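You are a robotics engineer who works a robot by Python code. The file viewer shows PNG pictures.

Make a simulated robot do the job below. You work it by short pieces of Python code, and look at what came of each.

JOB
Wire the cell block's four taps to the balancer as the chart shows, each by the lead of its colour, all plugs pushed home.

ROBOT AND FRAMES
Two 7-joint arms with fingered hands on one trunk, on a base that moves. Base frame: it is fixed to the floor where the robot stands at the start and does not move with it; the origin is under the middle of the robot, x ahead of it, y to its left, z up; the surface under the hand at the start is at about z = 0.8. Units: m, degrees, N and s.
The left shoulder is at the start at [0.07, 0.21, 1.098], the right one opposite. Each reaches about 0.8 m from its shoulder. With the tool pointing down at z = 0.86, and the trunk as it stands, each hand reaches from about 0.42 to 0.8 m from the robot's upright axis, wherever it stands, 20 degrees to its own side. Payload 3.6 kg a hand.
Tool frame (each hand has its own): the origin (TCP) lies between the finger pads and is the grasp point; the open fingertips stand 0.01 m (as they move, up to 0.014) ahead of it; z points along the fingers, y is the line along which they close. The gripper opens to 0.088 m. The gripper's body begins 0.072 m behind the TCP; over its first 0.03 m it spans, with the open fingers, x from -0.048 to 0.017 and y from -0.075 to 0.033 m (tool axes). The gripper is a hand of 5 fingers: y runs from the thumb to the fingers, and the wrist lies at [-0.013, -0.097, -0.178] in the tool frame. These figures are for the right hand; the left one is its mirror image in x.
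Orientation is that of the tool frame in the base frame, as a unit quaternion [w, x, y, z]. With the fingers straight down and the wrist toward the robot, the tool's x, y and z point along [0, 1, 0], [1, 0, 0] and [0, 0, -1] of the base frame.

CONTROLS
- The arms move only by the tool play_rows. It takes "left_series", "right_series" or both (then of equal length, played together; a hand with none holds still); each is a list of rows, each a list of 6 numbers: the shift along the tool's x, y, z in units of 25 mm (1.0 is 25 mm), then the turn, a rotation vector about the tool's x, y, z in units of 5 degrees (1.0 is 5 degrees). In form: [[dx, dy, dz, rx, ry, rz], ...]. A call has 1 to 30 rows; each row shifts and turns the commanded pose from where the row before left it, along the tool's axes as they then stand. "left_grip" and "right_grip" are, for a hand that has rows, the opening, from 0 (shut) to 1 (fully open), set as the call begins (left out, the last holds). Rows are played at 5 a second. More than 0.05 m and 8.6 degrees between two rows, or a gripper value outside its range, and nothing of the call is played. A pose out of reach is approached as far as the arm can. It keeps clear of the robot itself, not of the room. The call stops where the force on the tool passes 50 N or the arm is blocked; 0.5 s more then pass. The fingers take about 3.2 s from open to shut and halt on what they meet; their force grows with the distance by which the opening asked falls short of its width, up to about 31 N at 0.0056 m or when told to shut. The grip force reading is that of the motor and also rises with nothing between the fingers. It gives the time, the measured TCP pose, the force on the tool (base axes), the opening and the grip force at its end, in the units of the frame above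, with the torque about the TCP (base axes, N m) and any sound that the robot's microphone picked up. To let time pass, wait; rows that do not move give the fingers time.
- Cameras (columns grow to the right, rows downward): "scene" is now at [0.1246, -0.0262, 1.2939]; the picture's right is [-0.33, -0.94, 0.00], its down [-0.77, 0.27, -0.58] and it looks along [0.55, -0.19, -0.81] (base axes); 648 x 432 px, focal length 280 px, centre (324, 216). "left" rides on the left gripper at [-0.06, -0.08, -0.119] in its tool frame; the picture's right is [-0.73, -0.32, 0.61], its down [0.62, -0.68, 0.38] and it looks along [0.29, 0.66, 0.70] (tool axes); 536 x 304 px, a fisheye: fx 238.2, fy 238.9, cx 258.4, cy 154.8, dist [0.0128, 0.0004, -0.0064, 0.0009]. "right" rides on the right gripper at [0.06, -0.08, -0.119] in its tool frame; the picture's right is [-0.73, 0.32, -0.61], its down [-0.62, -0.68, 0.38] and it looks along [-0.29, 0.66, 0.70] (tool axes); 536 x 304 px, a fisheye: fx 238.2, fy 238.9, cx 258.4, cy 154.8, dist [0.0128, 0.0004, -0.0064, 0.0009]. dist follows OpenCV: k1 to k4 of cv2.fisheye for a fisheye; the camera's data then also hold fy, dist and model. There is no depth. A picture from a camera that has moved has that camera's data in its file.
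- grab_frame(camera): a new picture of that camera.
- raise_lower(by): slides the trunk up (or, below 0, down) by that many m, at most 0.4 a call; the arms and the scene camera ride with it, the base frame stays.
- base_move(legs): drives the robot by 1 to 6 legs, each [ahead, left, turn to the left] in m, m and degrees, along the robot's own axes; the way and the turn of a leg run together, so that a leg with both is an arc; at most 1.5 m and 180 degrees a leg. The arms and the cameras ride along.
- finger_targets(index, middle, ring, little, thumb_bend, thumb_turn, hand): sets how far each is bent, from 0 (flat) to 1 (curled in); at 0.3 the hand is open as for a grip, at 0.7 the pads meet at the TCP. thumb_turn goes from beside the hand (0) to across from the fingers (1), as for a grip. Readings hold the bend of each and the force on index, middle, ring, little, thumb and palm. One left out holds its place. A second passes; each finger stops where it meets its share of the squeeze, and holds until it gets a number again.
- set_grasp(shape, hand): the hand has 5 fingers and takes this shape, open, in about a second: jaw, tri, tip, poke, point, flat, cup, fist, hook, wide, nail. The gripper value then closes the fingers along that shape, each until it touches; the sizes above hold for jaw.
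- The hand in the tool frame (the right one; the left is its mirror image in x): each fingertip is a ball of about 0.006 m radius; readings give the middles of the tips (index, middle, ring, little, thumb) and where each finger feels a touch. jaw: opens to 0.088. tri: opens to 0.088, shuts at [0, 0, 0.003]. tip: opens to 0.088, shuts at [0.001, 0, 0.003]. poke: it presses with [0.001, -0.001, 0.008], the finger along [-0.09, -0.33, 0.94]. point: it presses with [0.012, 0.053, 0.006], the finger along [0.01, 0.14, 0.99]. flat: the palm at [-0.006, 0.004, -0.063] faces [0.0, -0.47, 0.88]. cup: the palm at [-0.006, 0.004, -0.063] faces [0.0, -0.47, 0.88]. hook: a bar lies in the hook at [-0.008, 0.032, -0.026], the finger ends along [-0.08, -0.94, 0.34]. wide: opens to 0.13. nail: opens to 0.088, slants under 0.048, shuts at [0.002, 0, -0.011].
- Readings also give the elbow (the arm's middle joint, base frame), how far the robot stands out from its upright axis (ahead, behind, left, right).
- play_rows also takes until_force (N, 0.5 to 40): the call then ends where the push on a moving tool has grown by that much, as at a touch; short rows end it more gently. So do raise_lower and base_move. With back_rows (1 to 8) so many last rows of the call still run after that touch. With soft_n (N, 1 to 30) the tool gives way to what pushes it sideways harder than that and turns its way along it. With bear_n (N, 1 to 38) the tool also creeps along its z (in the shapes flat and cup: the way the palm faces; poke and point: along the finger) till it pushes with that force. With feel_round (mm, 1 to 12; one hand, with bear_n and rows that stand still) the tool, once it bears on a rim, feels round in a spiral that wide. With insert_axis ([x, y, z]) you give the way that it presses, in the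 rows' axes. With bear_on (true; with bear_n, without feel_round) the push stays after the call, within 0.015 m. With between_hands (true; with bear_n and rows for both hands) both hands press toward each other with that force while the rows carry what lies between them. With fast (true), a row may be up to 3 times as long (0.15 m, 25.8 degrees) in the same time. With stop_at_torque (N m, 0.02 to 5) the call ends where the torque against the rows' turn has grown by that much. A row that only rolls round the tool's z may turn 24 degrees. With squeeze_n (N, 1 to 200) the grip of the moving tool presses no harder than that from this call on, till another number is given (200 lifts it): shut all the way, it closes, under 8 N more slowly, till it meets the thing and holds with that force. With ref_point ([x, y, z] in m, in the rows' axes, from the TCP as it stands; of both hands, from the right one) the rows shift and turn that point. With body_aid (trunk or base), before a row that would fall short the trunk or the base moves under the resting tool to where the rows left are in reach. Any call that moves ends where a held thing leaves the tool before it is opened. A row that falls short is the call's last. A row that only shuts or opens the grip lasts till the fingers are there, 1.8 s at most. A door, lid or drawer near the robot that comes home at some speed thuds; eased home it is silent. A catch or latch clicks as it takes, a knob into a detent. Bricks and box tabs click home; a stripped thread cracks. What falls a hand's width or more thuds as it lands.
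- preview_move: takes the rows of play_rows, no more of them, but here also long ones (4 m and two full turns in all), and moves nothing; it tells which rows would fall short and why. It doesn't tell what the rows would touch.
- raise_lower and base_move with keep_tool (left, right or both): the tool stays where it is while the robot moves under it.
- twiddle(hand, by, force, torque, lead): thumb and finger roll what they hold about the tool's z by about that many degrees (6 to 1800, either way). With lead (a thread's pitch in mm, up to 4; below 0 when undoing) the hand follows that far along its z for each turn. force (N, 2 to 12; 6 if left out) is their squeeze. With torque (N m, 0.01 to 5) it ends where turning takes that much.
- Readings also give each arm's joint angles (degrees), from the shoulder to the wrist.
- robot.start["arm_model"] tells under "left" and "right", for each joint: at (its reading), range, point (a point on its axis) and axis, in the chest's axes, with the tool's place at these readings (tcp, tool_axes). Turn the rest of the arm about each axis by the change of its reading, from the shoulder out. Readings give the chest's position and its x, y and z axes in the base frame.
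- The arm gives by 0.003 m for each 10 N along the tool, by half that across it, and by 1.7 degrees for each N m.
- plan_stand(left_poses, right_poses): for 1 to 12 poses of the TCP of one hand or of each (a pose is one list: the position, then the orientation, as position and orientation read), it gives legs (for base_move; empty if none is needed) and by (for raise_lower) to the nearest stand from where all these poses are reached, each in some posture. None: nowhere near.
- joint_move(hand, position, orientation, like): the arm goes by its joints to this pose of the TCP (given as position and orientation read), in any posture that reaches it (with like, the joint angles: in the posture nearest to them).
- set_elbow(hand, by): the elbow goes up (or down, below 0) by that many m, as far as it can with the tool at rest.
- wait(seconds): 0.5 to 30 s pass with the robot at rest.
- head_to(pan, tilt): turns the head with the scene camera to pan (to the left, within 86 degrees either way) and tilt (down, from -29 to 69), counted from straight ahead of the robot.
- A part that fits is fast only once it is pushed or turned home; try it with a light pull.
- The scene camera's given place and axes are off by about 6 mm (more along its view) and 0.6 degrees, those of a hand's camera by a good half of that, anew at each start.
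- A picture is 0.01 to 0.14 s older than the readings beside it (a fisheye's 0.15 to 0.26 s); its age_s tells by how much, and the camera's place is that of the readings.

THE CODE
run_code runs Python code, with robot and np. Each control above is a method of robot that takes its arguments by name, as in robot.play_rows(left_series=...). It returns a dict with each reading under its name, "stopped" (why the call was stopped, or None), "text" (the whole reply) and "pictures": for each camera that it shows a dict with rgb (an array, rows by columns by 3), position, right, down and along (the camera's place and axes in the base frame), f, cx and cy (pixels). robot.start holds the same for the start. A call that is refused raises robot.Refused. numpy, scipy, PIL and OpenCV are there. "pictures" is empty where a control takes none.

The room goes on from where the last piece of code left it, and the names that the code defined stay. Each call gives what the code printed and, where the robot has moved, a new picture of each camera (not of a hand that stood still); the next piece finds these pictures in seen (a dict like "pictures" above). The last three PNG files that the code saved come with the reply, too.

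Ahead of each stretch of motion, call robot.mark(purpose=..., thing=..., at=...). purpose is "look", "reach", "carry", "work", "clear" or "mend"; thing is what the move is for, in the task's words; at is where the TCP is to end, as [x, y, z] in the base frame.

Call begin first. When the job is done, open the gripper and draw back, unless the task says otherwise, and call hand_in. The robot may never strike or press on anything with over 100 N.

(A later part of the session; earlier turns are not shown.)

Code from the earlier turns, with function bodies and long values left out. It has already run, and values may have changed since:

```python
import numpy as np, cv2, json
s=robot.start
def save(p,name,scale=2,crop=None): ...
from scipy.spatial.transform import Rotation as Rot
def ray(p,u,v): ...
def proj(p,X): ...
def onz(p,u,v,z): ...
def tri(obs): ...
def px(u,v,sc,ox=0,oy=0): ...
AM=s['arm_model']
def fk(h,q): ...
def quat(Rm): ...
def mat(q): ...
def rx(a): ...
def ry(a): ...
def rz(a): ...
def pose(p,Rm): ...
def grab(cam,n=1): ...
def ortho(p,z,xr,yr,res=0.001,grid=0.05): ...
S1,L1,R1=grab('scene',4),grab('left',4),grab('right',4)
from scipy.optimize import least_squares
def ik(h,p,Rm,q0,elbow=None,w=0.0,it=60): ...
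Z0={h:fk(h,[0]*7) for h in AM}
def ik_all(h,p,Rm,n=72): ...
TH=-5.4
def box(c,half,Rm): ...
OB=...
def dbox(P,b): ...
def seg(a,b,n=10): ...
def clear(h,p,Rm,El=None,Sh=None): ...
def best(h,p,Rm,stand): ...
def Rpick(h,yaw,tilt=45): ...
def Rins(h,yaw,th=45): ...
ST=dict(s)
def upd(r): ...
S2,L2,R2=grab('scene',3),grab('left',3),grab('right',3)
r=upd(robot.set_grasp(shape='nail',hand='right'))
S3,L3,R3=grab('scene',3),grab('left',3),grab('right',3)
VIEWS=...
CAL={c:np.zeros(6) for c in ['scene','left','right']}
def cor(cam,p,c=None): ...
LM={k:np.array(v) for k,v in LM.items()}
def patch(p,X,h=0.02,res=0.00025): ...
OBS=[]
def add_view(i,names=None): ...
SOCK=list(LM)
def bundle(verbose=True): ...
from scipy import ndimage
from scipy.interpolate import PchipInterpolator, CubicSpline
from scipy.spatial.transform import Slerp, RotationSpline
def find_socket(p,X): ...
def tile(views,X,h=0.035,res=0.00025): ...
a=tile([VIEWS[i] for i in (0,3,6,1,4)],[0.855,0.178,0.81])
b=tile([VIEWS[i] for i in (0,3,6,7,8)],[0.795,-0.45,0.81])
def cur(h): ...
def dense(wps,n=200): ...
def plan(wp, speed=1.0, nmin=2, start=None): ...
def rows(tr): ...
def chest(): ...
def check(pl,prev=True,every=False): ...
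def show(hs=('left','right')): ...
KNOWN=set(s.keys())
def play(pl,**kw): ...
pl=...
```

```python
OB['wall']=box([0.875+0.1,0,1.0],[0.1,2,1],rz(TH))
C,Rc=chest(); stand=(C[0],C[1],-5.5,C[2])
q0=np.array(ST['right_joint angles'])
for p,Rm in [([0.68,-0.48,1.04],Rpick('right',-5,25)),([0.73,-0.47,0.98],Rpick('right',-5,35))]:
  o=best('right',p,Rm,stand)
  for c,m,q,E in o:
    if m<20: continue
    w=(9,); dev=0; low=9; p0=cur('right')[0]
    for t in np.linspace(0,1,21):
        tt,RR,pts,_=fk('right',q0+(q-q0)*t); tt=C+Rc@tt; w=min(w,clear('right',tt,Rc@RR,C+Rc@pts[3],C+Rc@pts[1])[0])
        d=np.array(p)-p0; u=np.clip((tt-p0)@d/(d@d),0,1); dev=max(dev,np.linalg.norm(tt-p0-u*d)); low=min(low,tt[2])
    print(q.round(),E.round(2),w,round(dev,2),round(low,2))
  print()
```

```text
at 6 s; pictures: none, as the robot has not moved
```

```python
for p,Rm in [([0.68,-0.49,1.02],Rpick('right',-5,10)),([0.73,-0.47,0.96],Rpick('right',-5,25))]:
  o=best('right',p,Rm,stand)
  for c,m,q,E in o:
    if m<10 or E[2]<1.08: continue
    w=(9,); dev=0; low=9; p0=cur('right')[0]
    for t in np.linspace(0,1,21):
        tt,RR,pts,_=fk('right',q0+(q-q0)*t); tt=C+Rc@tt; w=min(w,clear('right',tt,Rc@RR,C+Rc@pts[3],C+Rc@pts[1])[0])
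        d=np.array(p)-p0; u=np.clip((tt-p0)@d/(d@d),0,1); dev=max(dev,np.linalg.norm(tt-p0-u*d)); low=min(low,tt[2])
    print(q.round(),E.round(2),w,round(dev,2),round(low,2))
  print('--')
```

```text
[-52. 131.  33. 106.  64. -44.  64.] [ 0.36 -0.58  1.33] (0.09, 'palm', 'wall') 0.19 1.02
[ -52.  131.   33.  106. -116.   44. -116.] [ 0.36 -0.58  1.33] (0.108, 'palm', 'wall') 0.04 1.02
[ 120.   55. -134.  106.   62.  -51.   59.] [ 0.35 -0.6   1.3 ] (0.09, 'palm', 'wall') 0.14 1.02
[ 120.   55. -134.  106. -118.   51. -121.] [ 0.35 -0.6   1.3 ] (0.108, 'palm', 'wall') 0.07 1.01
[ 108.   60. -117.  106.   59.  -58.   54.] [ 0.34 -0.61  1.26] (0.089, 'palm', 'wall') 0.16 1.02
[ 108.   60. -117.  106. -121.   58. -126.] [ 0.34 -0.61  1.26] (0.108, 'palm', 'wall') 0.08 1.01
[ 92.  62. -98. 106.  56. -65.  49.] [ 0.34 -0.62  1.23] (0.091, 'palm', 'wall') 0.17 1.02
[  92.   62.  -98.  106. -124.   65. -131.] [ 0.34 -0.62  1.23] (0.108, 'palm', 'wall') 0.09 1.02
--
[ 105.   39. -130.   92.   51.  -59.   65.] [ 0.43 -0.54  1.27] (0.051, 'palm', 'wall') 0.14 0.96
[ 105.   39. -130.   92. -129.   59. -115.] [ 0.43 -0.54  1.27] (0.06, 'palm', 'wall') 0.09 0.93
[  97.   43. -118.   92.   47.  -64.   60.] [ 0.42 -0.56  1.24] (0.047, 'palm', 'wall') 0.15 0.96
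[  97.   43. -118.   92. -133.   64. -120.] [ 0.42 -0.56  1.24] (0.06, 'palm', 'wall') 0.1 0.94
[  88.   45. -105.   92.   42.  -69.   54.] [ 0.41 -0.57  1.21] (0.046, 'palm', 'wall') 0.17 0.96
[  88.   45. -105.   92. -138.   69. -126.] [ 0.41 -0.57  1.21] (0.06, 'palm', 'wall') 0.11 0.95
--
at 6 s; pictures: none, as the robot has not moved
```

```python
robot.mark(purpose='reach',thing='black lead, right plug',at=[0.793,-0.44,0.81])
r=upd(robot.joint_move(hand='right',position=[0.68,-0.49,1.02],orientation=[float(x) for x in quat(Rpick('right',-5,10))],like=[112,58,-122,106,60,-56,56]))
print(r['stopped'],r['time_s']); show()
def snap(cams=('scene','left','right'),n=3,add=True):
    out={}
    for c in cams:
        p=grab(c,n); p['state']={k:ST[k] for k in ST if k.endswith(('_position','_orientation','_fingertips'))}
        VIEWS.append((c,p)); out[c]=len(VIEWS)-1
        if add: print('view',out[c],c,[k for k,_ in add_view(out[c])])
    return out
v=snap(('right','scene','left'))
pl=plan({'left':[([0.77,0.15,1.10],Rpick('left',-8,20)),([0.835,0.18,0.87],Rpick('left',-8,45))],
         'right':[([0.73,-0.47,0.96],Rpick('right',-5,25)),([0.775,-0.445,0.87],Rpick('right',-5,45))]})
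check(pl)
save(VIEWS[v['scene']][1],'a.png',5,(330,120,600,340))
```

```text
None 9.6
left [ 0.6848 -0.0684  1.2802] F [0.6, -0.5, 0.1] M [0.0, 0.01, 0.0] open 0.0858 gf 0.0 ff [0.0, 0.0, 0.0, 0.0, 0.0, 0.1] 
   idx [0.0003 0.0482 0.0015] thb [-0.0008 -0.0495  0.0006] mid world [ 0.6841 -0.0686  1.2792] q [ 132.   35. -102.   98.   93.  -80.   61.] elb [0.45 0.21 1.4 ] [(0.142, 'palm', 'wall'), (0.189, 'wrist', 'wall')]
right [ 0.6809 -0.4906  1.0197] F [0.6, -0.9, 0.2] M [0.0, -0.02, -0.01] open 0.0829 gf 0.0 ff [0.1, 0.0, 0.0, 0.0, 0.0, 0.0] 
   idx [0.     0.0488 0.002 ] thb [-0.0001 -0.0506  0.0013] mid world [ 0.68   -0.4909  1.0181] q [ 108.   60. -118.  106.   58.  -58.   54.] elb [ 0.34 -0.61  1.26] [(0.107, 'palm', 'wall'), (0.154, 'wrist', 'wall')]
view 9 right []
view 10 scene ['0V', '3.2', '6.4', '9.6', 'B0', 'B1', 'B2', 'B3', 'B4', 'B5']
view 11 left ['0V', '6.4', '9.6', 'B0', 'B1', 'B2']
left 20 rows; end q [  86.   32. -130.   67.   34.  -56.   59.] elbow [0.52 0.19 1.18] err 0.0000 [((0.018, 20), ('palm', 'wall')), ((0.027, 19), ('cam', 'block')), ((0.029, 20), ('fore', 'block')), ((0.029, 20), ('wrist', 'block'))]
right 20 rows; end q [  84.   18. -127.   64.   40.  -68.   62.] elbow [ 0.49 -0.44  1.18] err 0.0000 [((0.018, 20), ('palm', 'wall')), ((0.051, 20), ('cam', 'bal')), ((0.065, 20), ('wrist', 'wall')), ((0.087, 20), ('cam', 'table'))]
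every row is in reach
at 10 s; pictures: scene, right, a.png
```

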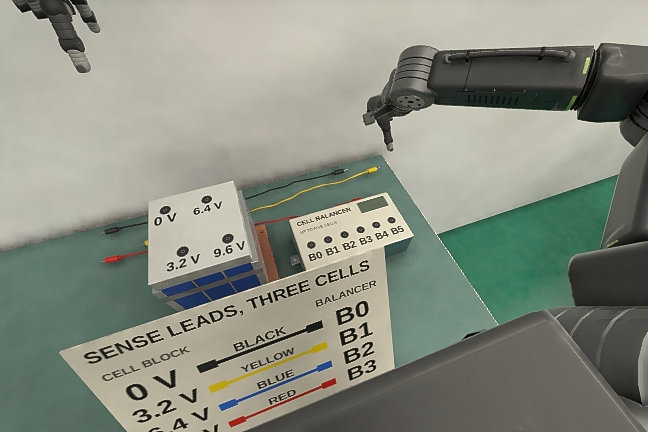

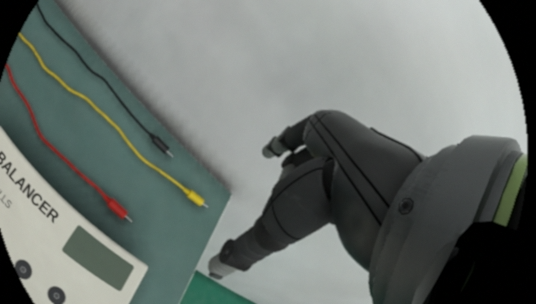

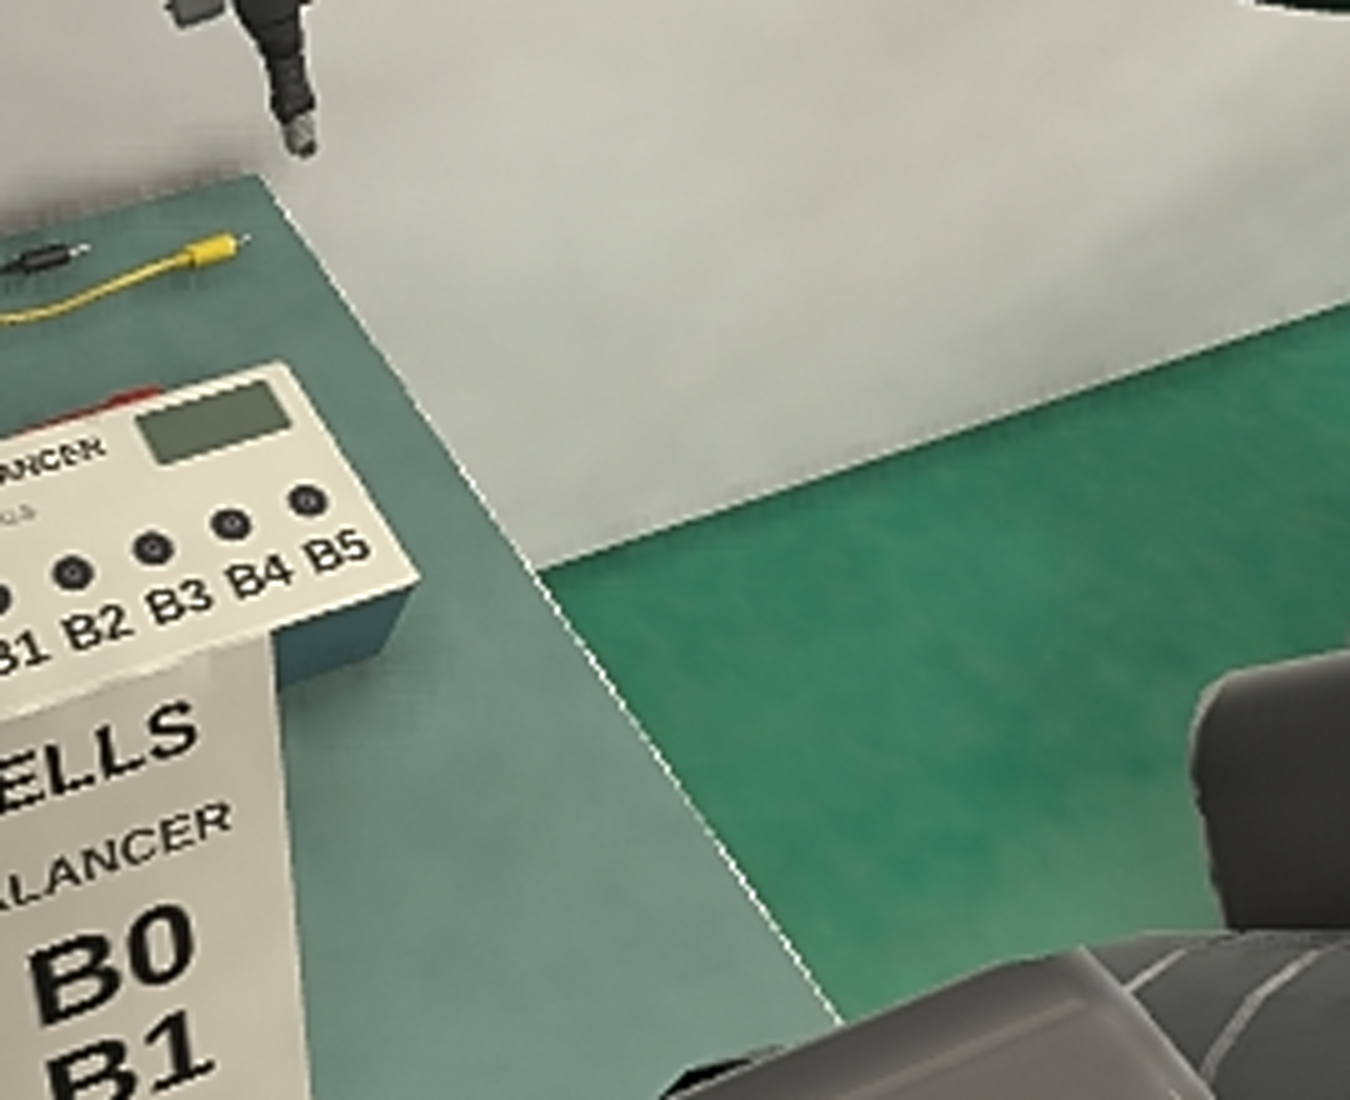

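```python
Sv=cor('scene',VIEWS[10][1])
for uv in [(540,571),(1349,300)]: print('wall',onz(Sv,*px(*uv,5,330,120),0.0))
robot.mark(purpose='reach',thing='black lead, both plugs',at=[0.835,0.18,0.87])
r=play(pl,left_grip=0.32,right_grip=0.32)
v=snap()
save(VIEWS[v['left']][1],'a.png',3);save(VIEWS[v['right']][1],'b.png',3)
```

```text
wall [ 0.7807 -1.1386  0.    ]
wall [ 0.6655 -2.4133  0.    ]
t 15.1 stopped: None {"left joints allow a turn about the tool's z of": [70.0, -60.0], "right joints allow a turn about the tool's z of": [40.0, -80.0]} chest z 1.2222
left miss mm [-0.8  0.3  0.9] deg 0.17
right miss mm [-1.   0.1  0.4] deg 0.22
left [0.8342 0.1803 0.8709] F [-0.6, -0.1, 1.1] M [-0.04, 0.01, 0.01] open 0.0276 gf 0.1 ff [0.1, 0.1, 0.0, 0.0, 0.0, 0.0] 
   idx [-0.0015  0.02   -0.0114] thb [-0.0003 -0.0217 -0.0112] mid world [0.8322 0.1719 0.8783] q [  83.   35. -122.   68.   30.  -58.   55.] elb [0.51 0.2  1.17] [(0.019, 'palm', 'wall'), (0.027, 'cam', 'block')]
right [ 0.774  -0.4449  0.8704] F [0.1, 0.1, 0.4] M [0.01, 0.05, 0.01] open 0.0273 gf 0.1 ff [0.0, 0.1, 0.1, 0.0, 0.0, 0.0] 
   idx [ 0.0022  0.0195 -0.0099] thb [ 0.0007 -0.0216 -0.011 ] mid world [ 0.7737 -0.4364  0.8768] q [  84.   18. -126.   65.   40.  -69.   62.] elb [ 0.49 -0.45  1.18] [(0.018, 'palm', 'wall'), (0.051, 'cam', 'bal')]
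view 12 scene ['0V', '3.2', '6.4', '9.6', 'B0', 'B1', 'B2', 'B3', 'B4', 'B5']
view 13 left []
view 14 right []
at 15 s; pictures: scene, right, left, a.png, b.png
```

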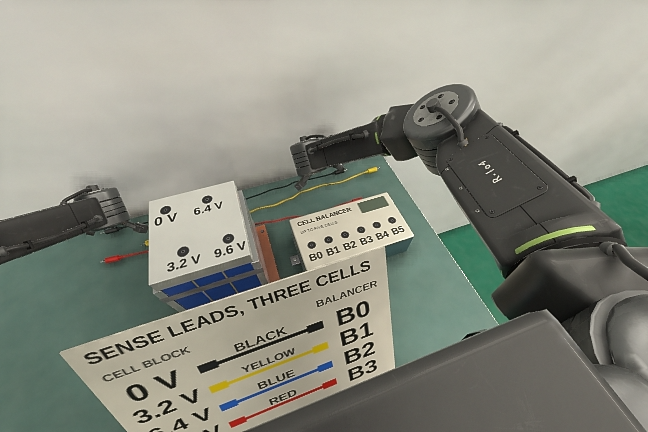

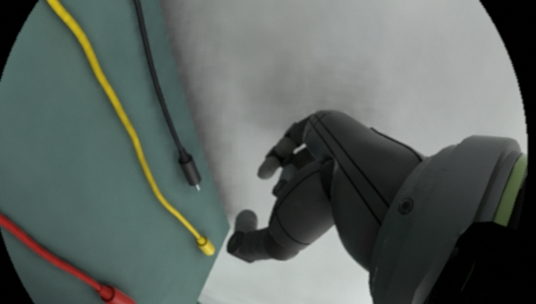

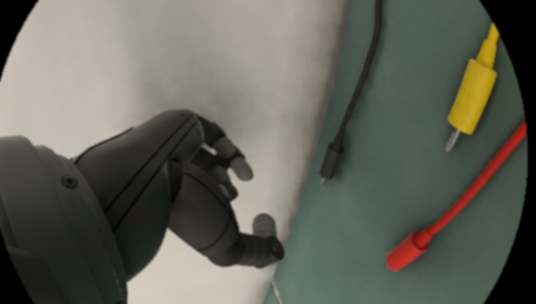

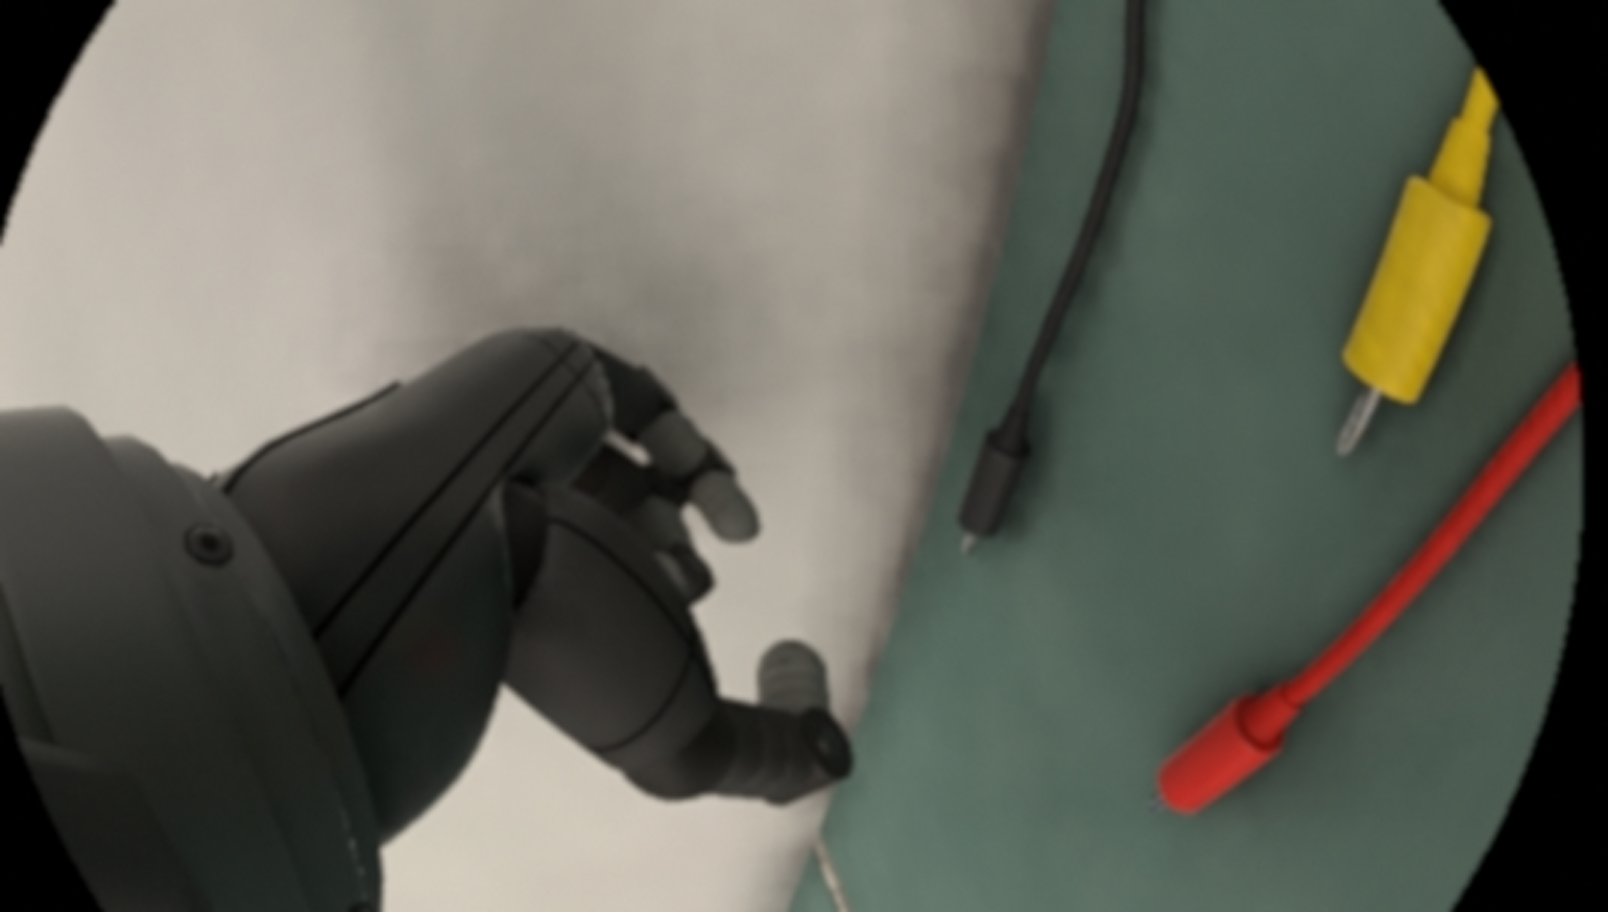

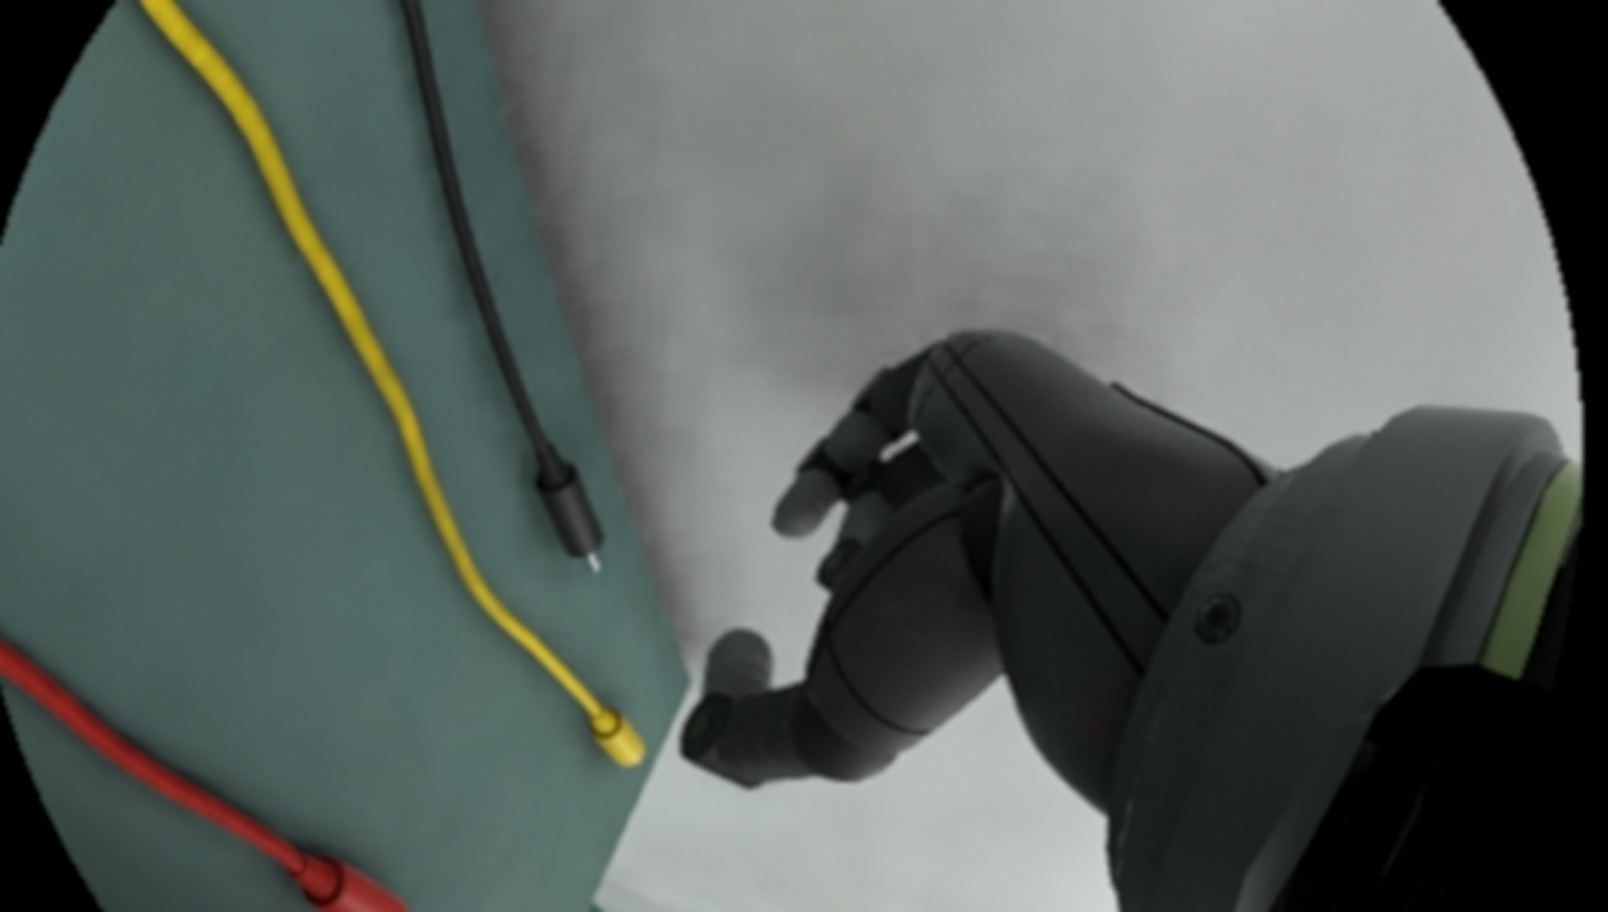

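```python
def V(i): return cor(*VIEWS[i])
def toolcam(i,h=None):
    cam,p=VIEWS[i]; h=h or cam; q=cor(cam,p); t=np.array(p['state'][h+'_position']); Rm=mat(p['state'][h+'_orientation'])
    q['position']=Rm.T@(q['position']-t)
    for k in('right','down','along'): q[k]=Rm.T@q[k]
    return q
def onx(p,u,v,x):
    o,d=ray(p,u,v); return o+d*(x-o[0])/d[0]
TL,TR=toolcam(13),toolcam(14)
print('L IP cap',onx(TL,*px(828,745,3),-0.008),'R IP cap',onx(TR,*px(703,727,3),0.008))
for T,h in((TL,'left'),(TR,'right')):
    ft=np.array(ST[h+'_fingertips']); print(h,(proj(T,ft[[0,4]])+.5)*3-.5)
def draw_ball(im,p,X,r,sc,ox=0,oy=0,col=(0,255,0)):
    d=X-p['position']; d/=np.linalg.norm(d); a=np.cross(d,[0,0.3,1]); a/=np.linalg.norm(a); b=np.cross(d,a); t=np.linspace(0,2*np.pi,40)[:,None]
    draw_poly(im,p,X+r*(np.cos(t)*a+np.sin(t)*b),sc,ox,oy,col)
def draw_poly(im,p,P,sc,ox=0,oy=0,col=(0,255,0)):
    uv=(proj(p,np.array(P))-[ox,oy]+.5)*sc-.5; cv2.polylines(im,[np.round(uv*16).astype(np.int32)],False,col,1,cv2.LINE_AA,4)
def zoom(p,c,hw,sc,gam=0.7):
    ox,oy=int(round(c[0]))-hw,int(round(c[1]))-hw
    im=cv2.copyMakeBorder(p['rgb'],200,200,200,200,0)[oy+200:oy+200+2*hw,ox+200:ox+200+2*hw]
    im=cv2.resize(im,None,fx=sc,fy=sc,interpolation=cv2.INTER_CUBIC); return (255*(im/255.)**gam).astype(np.uint8),ox,oy
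ims=[]
for T,h in((TL,'left'),(TR,'right')):
    ft=np.array(ST[h+'_fingertips']); im,ox,oy=zoom(T,(258,205),65,6)
    for k in(0,4): draw_ball(im,T,ft[k],0.006,6,ox,oy)
    ims.append(im)
save(np.hstack(ims),'a.png',1)
a=tile([VIEWS[i] for i in (13,7,1)],[0.775,0.085,0.81],res=0.00014)
b=tile([VIEWS[i] for i in (14,9,10)],[0.795,-0.445,0.81],res=0.00014)
save(np.vstack([a,b]),'b.png',1)
```

```text
L IP cap [-0.008  -0.0404 -0.0182] R IP cap [ 0.008  -0.0329 -0.0139]
left [[722.668  510.6222]
 [781.1043 679.3453]]
right [[803.1082 535.1332]
 [746.65   696.372 ]]
at 15 s; pictures: a.png, b.png
```

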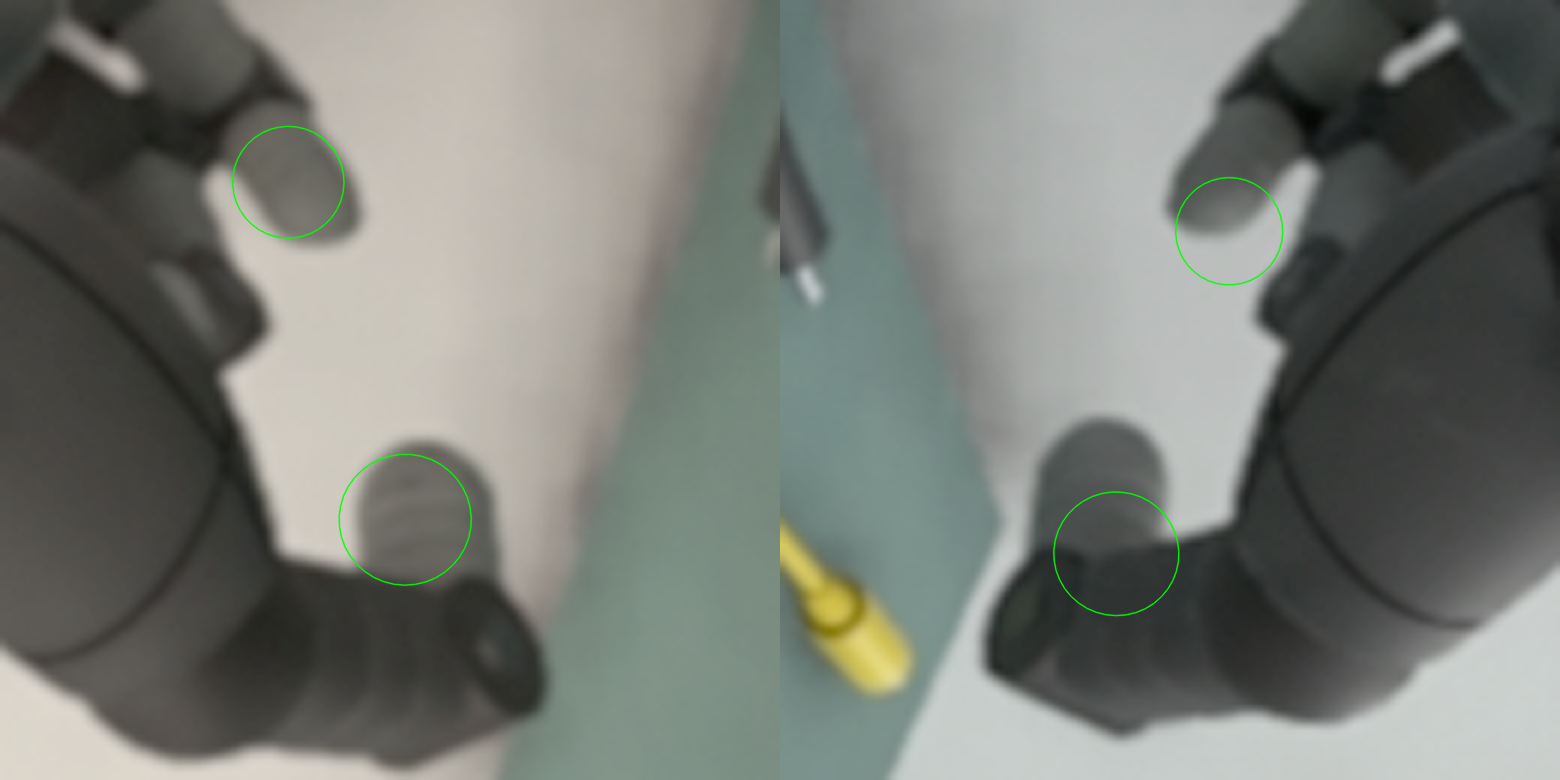

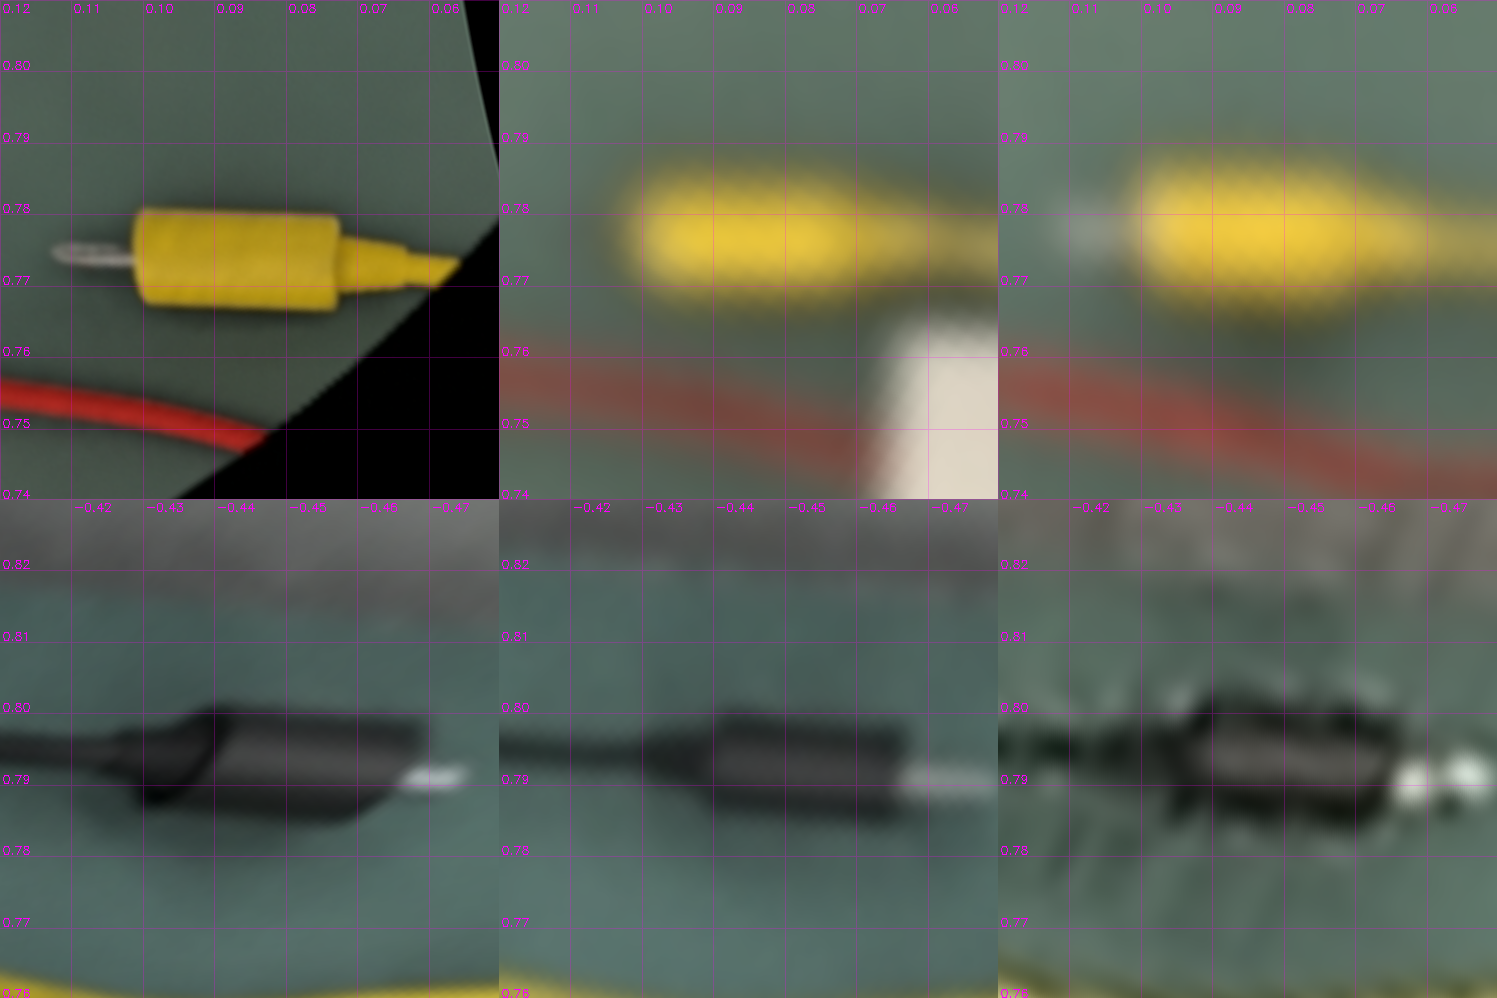

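```python
TIPOBS=[]  # (view, hand, tool point, uv, sigma)
ox,oy=258-65,205-65
fl=np.array(ST['left_fingertips']);fr=np.array(ST['right_fingertips'])
TIPOBS+= [(13,'left',fl[4],np.array(px(425,505,6,ox,oy)),0.6),(13,'left',fl[0],np.array(px(305,188,6,ox,oy)),0.9),
          (14,'right',fr[4],np.array(px(1101-780,482,6,ox,oy)),0.6),(14,'right',fr[0],np.array(px(1224-780,182,6,ox,oy)),0.9)]
def bundle(verbose=True):
    names=sorted({o[1] for o in OBS}); cams=list(CAL); x0=np.r_[np.concatenate([CAL[c] for c in cams]),np.concatenate([LM[n] for n in names])]
    pri=np.r_[[.005,.005,.008],[.008]*3,[.003]*3,[.005]*3,[.003]*3,[.005]*3]
    vs=sorted({o[0] for o in OBS}); G={i:[o for o in OBS if o[0]==i] for i in vs}
    G={i:([names.index(o[1]) for o in g],np.array([o[2] for o in g]),np.array([o[3] for o in g])[:,None]) for i,g in G.items()}
    def f(x):
        for i,c in enumerate(cams): CAL[c]=x[6*i:6*i+6]
        Lm=x[18:].reshape(-1,3)
        return np.r_[np.concatenate([((proj(V(i),Lm[g[0]])-g[1])/g[2]).ravel() for i,g in G.items()]),np.concatenate([(proj(toolcam(i,h),X)-uv)/sg for i,h,X,uv,sg in TIPOBS]),x[:18]/pri]
    r=least_squares(f,x0,loss='soft_l1',f_scale=1.5,x_scale=0.001); f(r.x)
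    sd=np.sqrt(np.diag(np.linalg.pinv(r.jac.T@r.jac)))
    for i,n in enumerate(names): LM[n]=r.x[18+3*i:21+3*i]
    if verbose:
        for i,c in enumerate(cams): print(c,(CAL[c][:3]*1000).round(1),np.degrees(CAL[c][3:]).round(2),'sd',(sd[6*i:6*i+3]*1000).round(1))
        for i,n in enumerate(names):
            if n not in('B4','B5'): print(n,LM[n],(sd[18+3*i:21+3*i]*1000).round(1))
        print({i:round(float(np.sqrt(np.mean((proj(V(i),r.x[18:].reshape(-1,3)[g[0]])-g[1])**2))),2) for i,g in G.items()},[(proj(toolcam(i,h),X)-uv).round(1) for i,h,X,uv,sg in TIPOBS])
# pin tips read from the rectified tiles
def addo(i,name,W,sg): OBS.append((i,name,proj(V(i),np.array(W)),sg)); LM.setdefault(name,np.array(W,float))
def tl_(X,u,v,k,h=0.035,res=0.00014): return [X[0]+h-v*res,X[1]+h-(u-499*k)*res,X[2]]
Xy=[0.775,0.085,0.81];Xb=[0.795,-0.445,0.81]
addo(13,'yLc',tl_(Xy,238,259,0),0.6);addo(7,'yLc',tl_(Xy,735,240,1),0.5);addo(1,'yLc',tl_(Xy,1240,236,2),0.5)
addo(14,'kRc',tl_(Xb,285,764-499,0),0.6);addo(9,'kRc',tl_(Xb,803,768-499,1),0.5);addo(10,'kRc',tl_(Xb,1283,762-499,2),0.4)
bundle()
PD=dict(hb=0.014,r=0.0066,lp=0.012,rp=0.0018)
def sil(p,c,a,pd=None):
    pd=pd or PD; hb,r,lp,rp=pd['hb'],pd['r'],pd['lp'],pd['rp']
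    d=p['position']-c; t=d@a; e1=d-t*a; D=np.linalg.norm(e1); e1=e1/D; e2=np.cross(a,e1); P=[];N=[];K=[]
    def ring(an): return np.cos(an)*e1+np.sin(an)*e2
    al=np.arccos(r/D)
    for sg in(1,-1):
        for u in np.linspace(-hb*.9,hb*.9,10): P.append(c+a*u+r*ring(sg*al));N.append(a);K.append(0)
    for end in(1,-1):
        vis=t*end>hb
        for an in (np.linspace(al+.3,2*np.pi-al-.3,9) if vis else np.linspace(-al+.3,al-.3,9)):
            if abs(np.sin(an))*r<(0.003 if end==1 else 0.0048): continue
            P.append(c+a*hb*end+r*ring(an));N.append(ring(an+np.pi/2));K.append(1 if end==1 else 2)
    hid=max(0,(hb-t)/D*r)
    for sg in(1,-1):
        for u in np.linspace(0.002,lp-0.002,5):
            if u>hid+0.001: P.append(c+a*(hb+u)+rp*sg*e2);N.append(a);K.append(3)
    if lp>hid+0.002:
        cc=c+a*(hb+lp-rp); v=cc-p['position']; v/=np.linalg.norm(v); o=a-(a@v)*v; P.append(cc+rp*o/np.linalg.norm(o));N.append(e2);K.append(4)
    P=np.array(P);uv=proj(p,P);T=proj(p,P+1e-4*np.array(N))-uv;T/=np.linalg.norm(T,axis=1)[:,None]
    return P,uv,np.c_[-T[:,1],T[:,0]],np.array(K)
def draw_plug(im,p,c,a,sc,ox,oy,col=(0,255,0)):
    P,uv,n,K=sil(p,c,a)
    for u in (uv-[ox,oy]+.5)*sc-.5: cv2.circle(im,tuple(np.round(u*16).astype(int)),24,col,-1,cv2.LINE_AA,4)
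    e1=np.cross(a,[.3,.5,.8]);e1/=np.linalg.norm(e1);e2=np.cross(a,e1);t=np.linspace(0,2*np.pi,30)[:,None]
    end=1 if (p['position']-c)@a>0 else -1
    draw_poly(im,p,c+end*a*PD['hb']+PD['r']*(np.cos(t)*e1+np.sin(t)*e2),sc,ox,oy,col)
    draw_poly(im,p,[c-a*PD['hb'],c-a*(PD['hb']+0.01)],sc,ox,oy,col)
def edges(p,uv,n,w):
    ts=np.arange(-w-.5,w+.51,0.1); g=(uv[:,None]+ts[None,:,None]*n[:,None]).astype(np.float32)
    pr=cv2.remap(p['rgb'].astype(np.float32),g[...,0],g[...,1],cv2.INTER_CUBIC)
    gr=np.linalg.norm(pr[:,10:]-pr[:,:-10],axis=2); k=gr.argmax(1); m=gr.max(1)
    wt=np.maximum(gr-0.75*m[:,None],0)*(np.abs(np.arange(gr.shape[1])[None]-k[:,None])<14)
    off=(wt*ts[5:-5]).sum(1)/np.maximum(wt.sum(1),1e-6)
    return off,(k>0)&(k<gr.shape[1]-1)&(m>5),m
def fit_plug(views,c,a,ws=(3,2,1.5,1.5),mask=None,prior=None,dims=False):
    c=np.array(c,float);a=np.array(a,float);a/=np.linalg.norm(a)
    for w in ws:
        D=[]
        for j,p in enumerate(views):
            P,uv,n,K=sil(p,c,a); off,ok,m=edges(p,uv,n,w); dist=np.linalg.norm(p['position']-c)
            if w>2.1 or dist>0.2: ok&=K!=3
            elif (K==3).any():
                o2,k2,_=edges(p,uv,n,1.2); off[K==3]=o2[K==3]; ok[K==3]=k2[K==3]
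            if mask is not None: ok&=mask(j,p,P,uv,K)
            D.append((p,P[ok],(uv+off[:,None]*n)[ok],n[ok],K[ok]))
        e1=np.cross(a,[.3,.5,.8]);e1/=np.linalg.norm(e1);e2=np.cross(a,e1)
        def f(x):
            Rr=Rot.from_rotvec(e1*x[3]+e2*x[4]).as_matrix(); res=[]
            for p,P,t,n,K in D:
                Q=P-c; ax=Q@a; rad=Q-ax[:,None]*a
                Q=Q+rad*(K<3)[:,None]*x[5]/PD['r']+a*((K==1)*1.-(K==2)+(K==4))[:,None]*x[6]+a*(K==4)[:,None]*x[7]
                res.append(((proj(p,c+x[:3]+Q@Rr.T)-t)*n).sum(1)/np.where(K==4,0.2,0.35))
            res.append(x[5:8]/(0.002 if dims else 0.00005))
            if prior: res.append(prior(c+x[:3],Rr@a))
            res.append(x[:5]/[.02,.02,.02,.5,.5]); return np.concatenate(res)
        r=least_squares(f,np.zeros(8),loss='soft_l1',x_scale=[.001]*3+[.05]*2+[.001]*3)
        c=c+r.x[:3]; a=Rot.from_rotvec(e1*r.x[3]+e2*r.x[4]).apply(a)
        if dims: PD['r']+=r.x[5];PD['hb']+=r.x[6];PD['lp']+=r.x[7]
    return c,a,[len(d[1]) for d in D],float(np.median(np.abs(r.fun))*0.35)
def plugpic(views,c,a,size=420,hm=0.032):
    out=[]
    for p in views:
        hw=int(np.clip(hm/np.linalg.norm(p['position']-c)*p['f']*1.1,10,90)); sc=size/(2*hw)
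        im,ox,oy=zoom(p,proj(p,c),hw,sc); draw_plug(im,p,c,a,sc,ox,oy); out.append(im[:size,:size])
    return np.hstack(out)
vs=[V(i) for i in (13,7,1,4)]; c,a,n,e=fit_plug(vs,LM['yLc'],[0.03,1,0],dims=True); print('yL',c,a,n,e,PD); i1=plugpic(vs,c,a); PL={'yL':(c,a)}
vs=[V(i) for i in (14,9,10,8)]; c,a,n,e=fit_plug(vs,LM['kRc'],[-0.08,-1,0]); print('kR',c,a,n,e); i2=plugpic(vs,c,a); PL['kR']=(c,a)
vs=[V(i) for i in (13,10,1,3)]; c0=tri([(vs[0],*px(994,482,3)),(V(6),*px(277,576,2.5))])[0]; c,a,n,e=fit_plug(vs,c0,[0.14,1,0]); print('kL',c,a,n,e); i3=plugpic(vs,c,a); PL['kL']=(c,a)
save(np.vstack([i1,i2,i3]),'a.png',1)
```

```text
scene [-5.4  0.2 -7.3] [-0.29  0.1   0.14] sd [1.6 1.4 1. ]
left [-0.3  1.  -0.5] [ 0.41  0.01 -0.28] sd [0.5 0.4 1. ]
right [ 4.5 -0.5 -7.8] [ 0.34 -0.33  0.29] sd [0.5 0.9 1.3]
0V [ 0.67   -0.0241  1.0076] [0.9 0.6 0.9]
3.2 [ 0.5688 -0.0396  1.0067] [0.9 0.6 1. ]
6.4 [ 0.6633 -0.0984  1.0072] [0.9 0.6 0.9]
9.6 [ 0.5619 -0.1142  1.0064] [0.8 0.6 0.9]
B0 [ 0.5593 -0.2643  0.8755] [1.  0.6 1.2]
B1 [ 0.5555 -0.3041  0.8754] [1.  0.6 1.3]
B2 [ 0.5519 -0.3439  0.8751] [1.  0.6 1.3]
B3 [ 0.5483 -0.384   0.8753] [1.1 0.6 1.5]
kRc [ 0.7903 -0.4532  0.8102] [1.  1.  1.1]
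yLc [0.7698 0.0835 0.8159] [1.7 1.1 3.8]
{0: 0.23, 1: 0.35, 2: 0.5, 3: 0.16, 4: 0.36, 5: 0.38, 6: 0.11, 7: 0.13, 8: 0.17, 9: 0.25, 10: 0.13, 11: 0.12, 12: 0.1, 13: 0.09, 14: 0.04} [array([-1.2, -0.2]), array([-0.7, -1.8]), array([-0. ,  2.4]), array([-2.1,  1.7])]
yL [0.7697 0.0832 0.8156] [ 0.0605  0.9915 -0.115 ] [35, 30, 31, 31] 0.2095089312426657 {'hb': np.float64(0.012786555610058366), 'r': np.float64(0.006122317095417624), 'lp': np.float64(0.01404201469303145), 'rp': 0.0018}
kR [ 0.7904 -0.4527  0.8097] [-0.0593 -0.9978 -0.0294] [31, 31, 28, 30] 0.2112411044548001
kL [0.8516 0.1756 0.807 ] [0.0911 0.9954 0.0287] [35, 31, 30, 30] 0.42044283305702707
at 15 s; pictures: a.png
```

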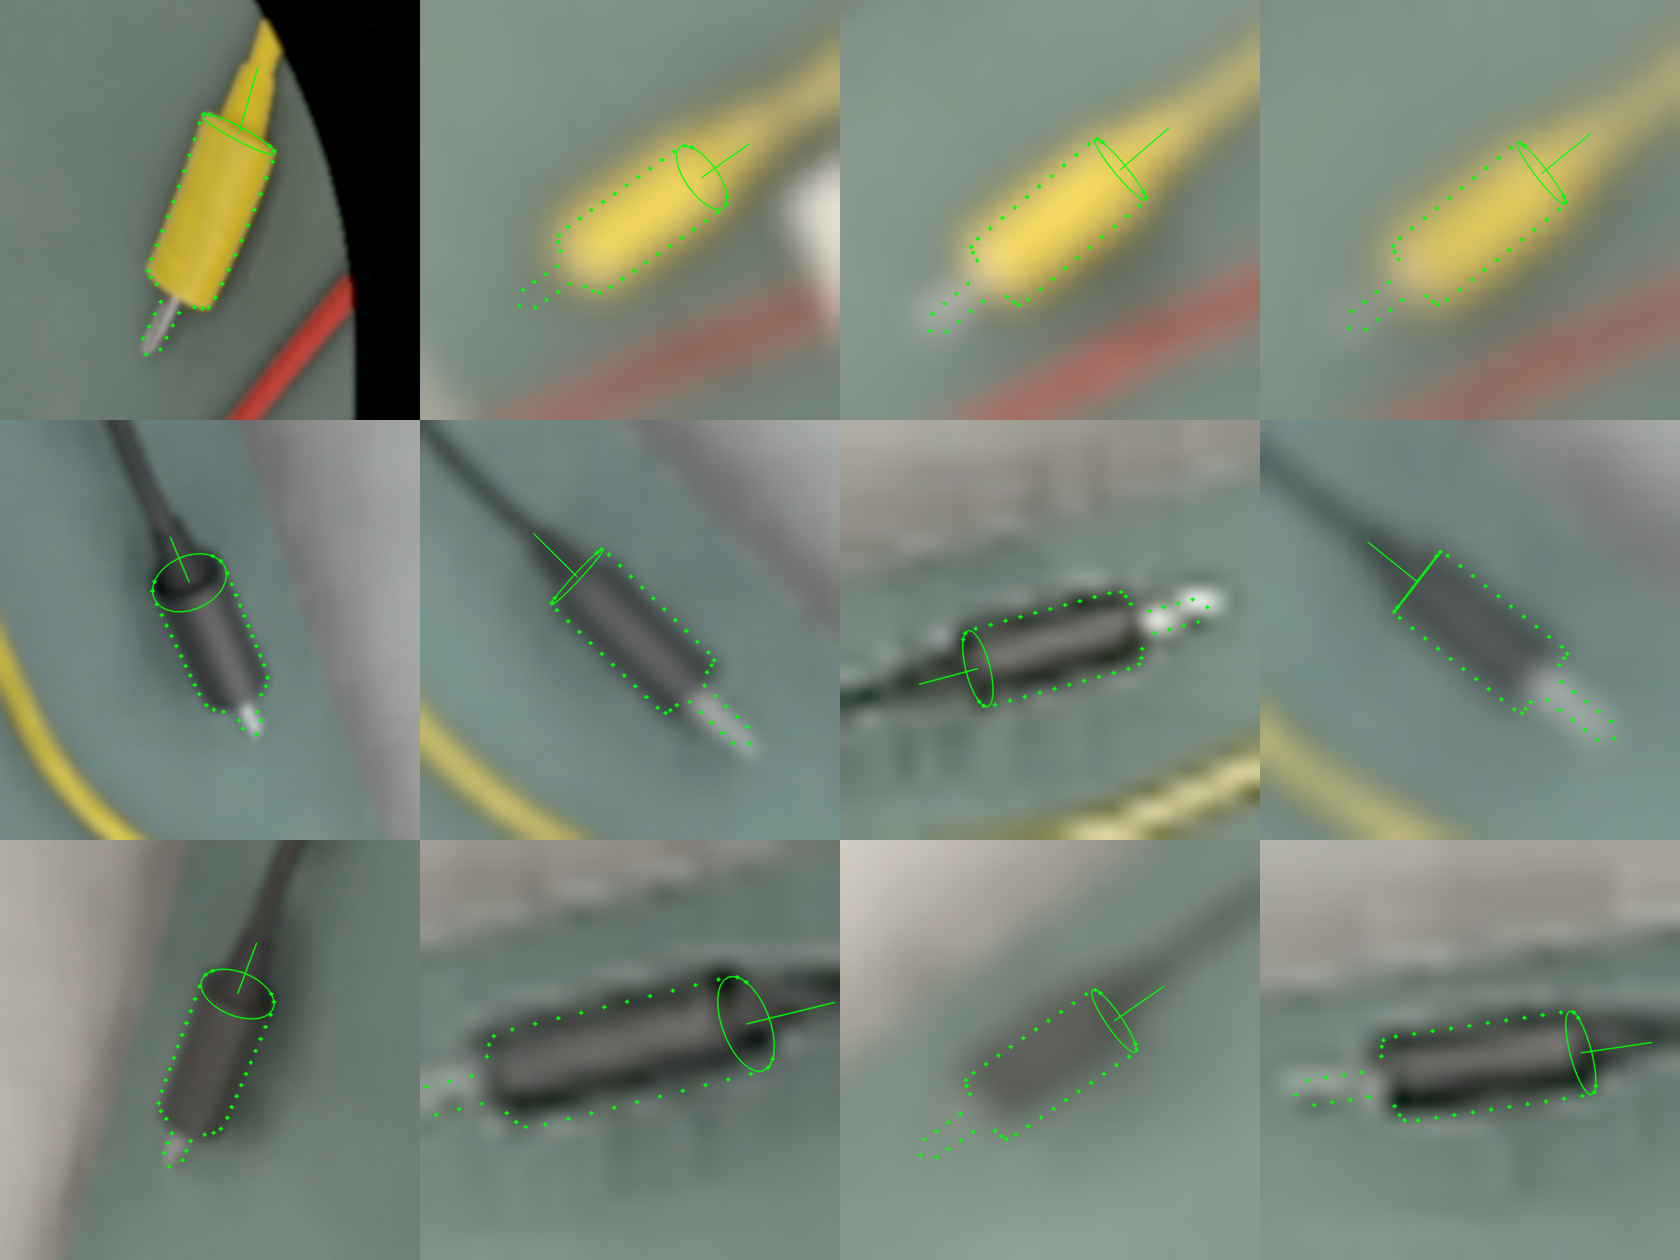

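```python
PIN={'left':np.array([-0.001,-0.0008,-0.0112]),'right':np.array([0.0014,-0.001,-0.0107])}
def yaw_of(h,a): return np.degrees(np.arctan2(-a[0],a[1])) if h=='left' else np.degrees(np.arctan2(a[0],-a[1]))
def pickpose(h,c,a,z,tilt=45,back=0.004):
    Rm=Rpick(h,yaw_of(h,a),tilt); g=np.array(c)-back*np.array(a); g[2]=z; return g-Rm@PIN[h],Rm
pL,RL=pickpose('left',PL['kL'][0]+[-0.001,0,0],[0.115,0.993,0],0.817); pR,RR=pickpose('right',*PL['kR'],0.818)
pl=plan({'left':[(pL+[-0.002,0,0.018],RL),(pL,RL)],'right':[(pR+[-0.002,0,0.018],RR),(pR,RR)]},speed=0.3)
check(pl)
r=play(pl,until_force=5)
v=snap(('left','right'),add=False)
ims=[]
for h,k in(('left','kL'),('right','kR')):
    p=V(v[h]); im,ox,oy=zoom(p,(258,200),60,7); draw_plug(im,p,*PL[k],7,ox,oy); ft=np.array(ST[h+'_fingertips'])
    for j in(0,4): draw_ball(im,toolcam(v[h]),ft[j],0.006,7,ox,oy,(255,0,0))
    ims.append(im)
save(np.hstack(ims),'a.png',1)
```

```text
left 9 rows; end q [  72.   24. -121.   44.   32.  -49.   54.] elbow [0.52 0.15 1.12] err 0.0000 [((0.0, 9), ('palm', 'wall')), ((0.027, 0), ('cam', 'block')), ((0.027, 9), ('cam', 'table')), ((0.028, 1), ('fore', 'block'))]
right 9 rows; end q [  74.   12. -127.   45.   39.  -57.   59.] elbow [ 0.48 -0.41  1.12] err 0.0000 [((0.002, 7), ('palm', 'wall')), ((0.029, 9), ('cam', 'table')), ((0.034, 9), ('palm', 'table')), ((0.047, 4), ('cam', 'bal'))]
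every row is in reach
t 17.6 stopped: stopped in row 7 (left hand): the force on the tool changed by as much as was asked; the commanded pose now lies on the row's line, as far along as the tool got {'left_touch': [[-0.002, 0.0485, -0.0338], None, None, None, None], "left joints allow a turn about the tool's z of": [50.0, -40.0], "right joints allow a turn about the tool's z of": [40.0, -60.0], 'stopped in row 7 (left hand)': "the force on the tool changed by as much as was asked; the commanded pose now lies on the row's line, as far along as the tool got"} chest z 1.2232
left miss mm [-5.9 -0.4 23.3] deg 0.58
right miss mm [-3.7  1.5 25.9] deg 0.21
left [0.846  0.1797 0.8331] F [-3.4, 0.7, -0.7] M [0.03, -0.03, -0.1] open 0.0259 gf 0.1 ff [3.8, 0.1, 0.0, 0.0, 0.0, 0.0] 
   idx [-0.002   0.0188 -0.0102] thb [-0.0003 -0.0217 -0.0112] mid world [0.8435 0.1716 0.8399] q [  76.   29. -120.   55.   30.  -53.   55.] elb [0.52 0.17 1.14] [(0.007, 'palm', 'wall'), (0.029, 'fore', 'block')]
right [ 0.7874 -0.4559  0.8373] F [-0.8, -0.2, -0.3] M [0.01, -0.04, 0.01] open 0.0273 gf 0.1 ff [0.0, 0.1, 0.0, 0.1, 0.0, 0.1] 
   idx [ 0.0022  0.0195 -0.0099] thb [ 0.0007 -0.0216 -0.011 ] mid world [ 0.7868 -0.4474  0.8436] q [  77.   16. -123.   55.   36.  -62.   59.] elb [ 0.48 -0.44  1.14] [(0.005, 'palm', 'wall'), (0.047, 'cam', 'bal')]
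at 18 s; pictures: scene, right, left, a.png
```

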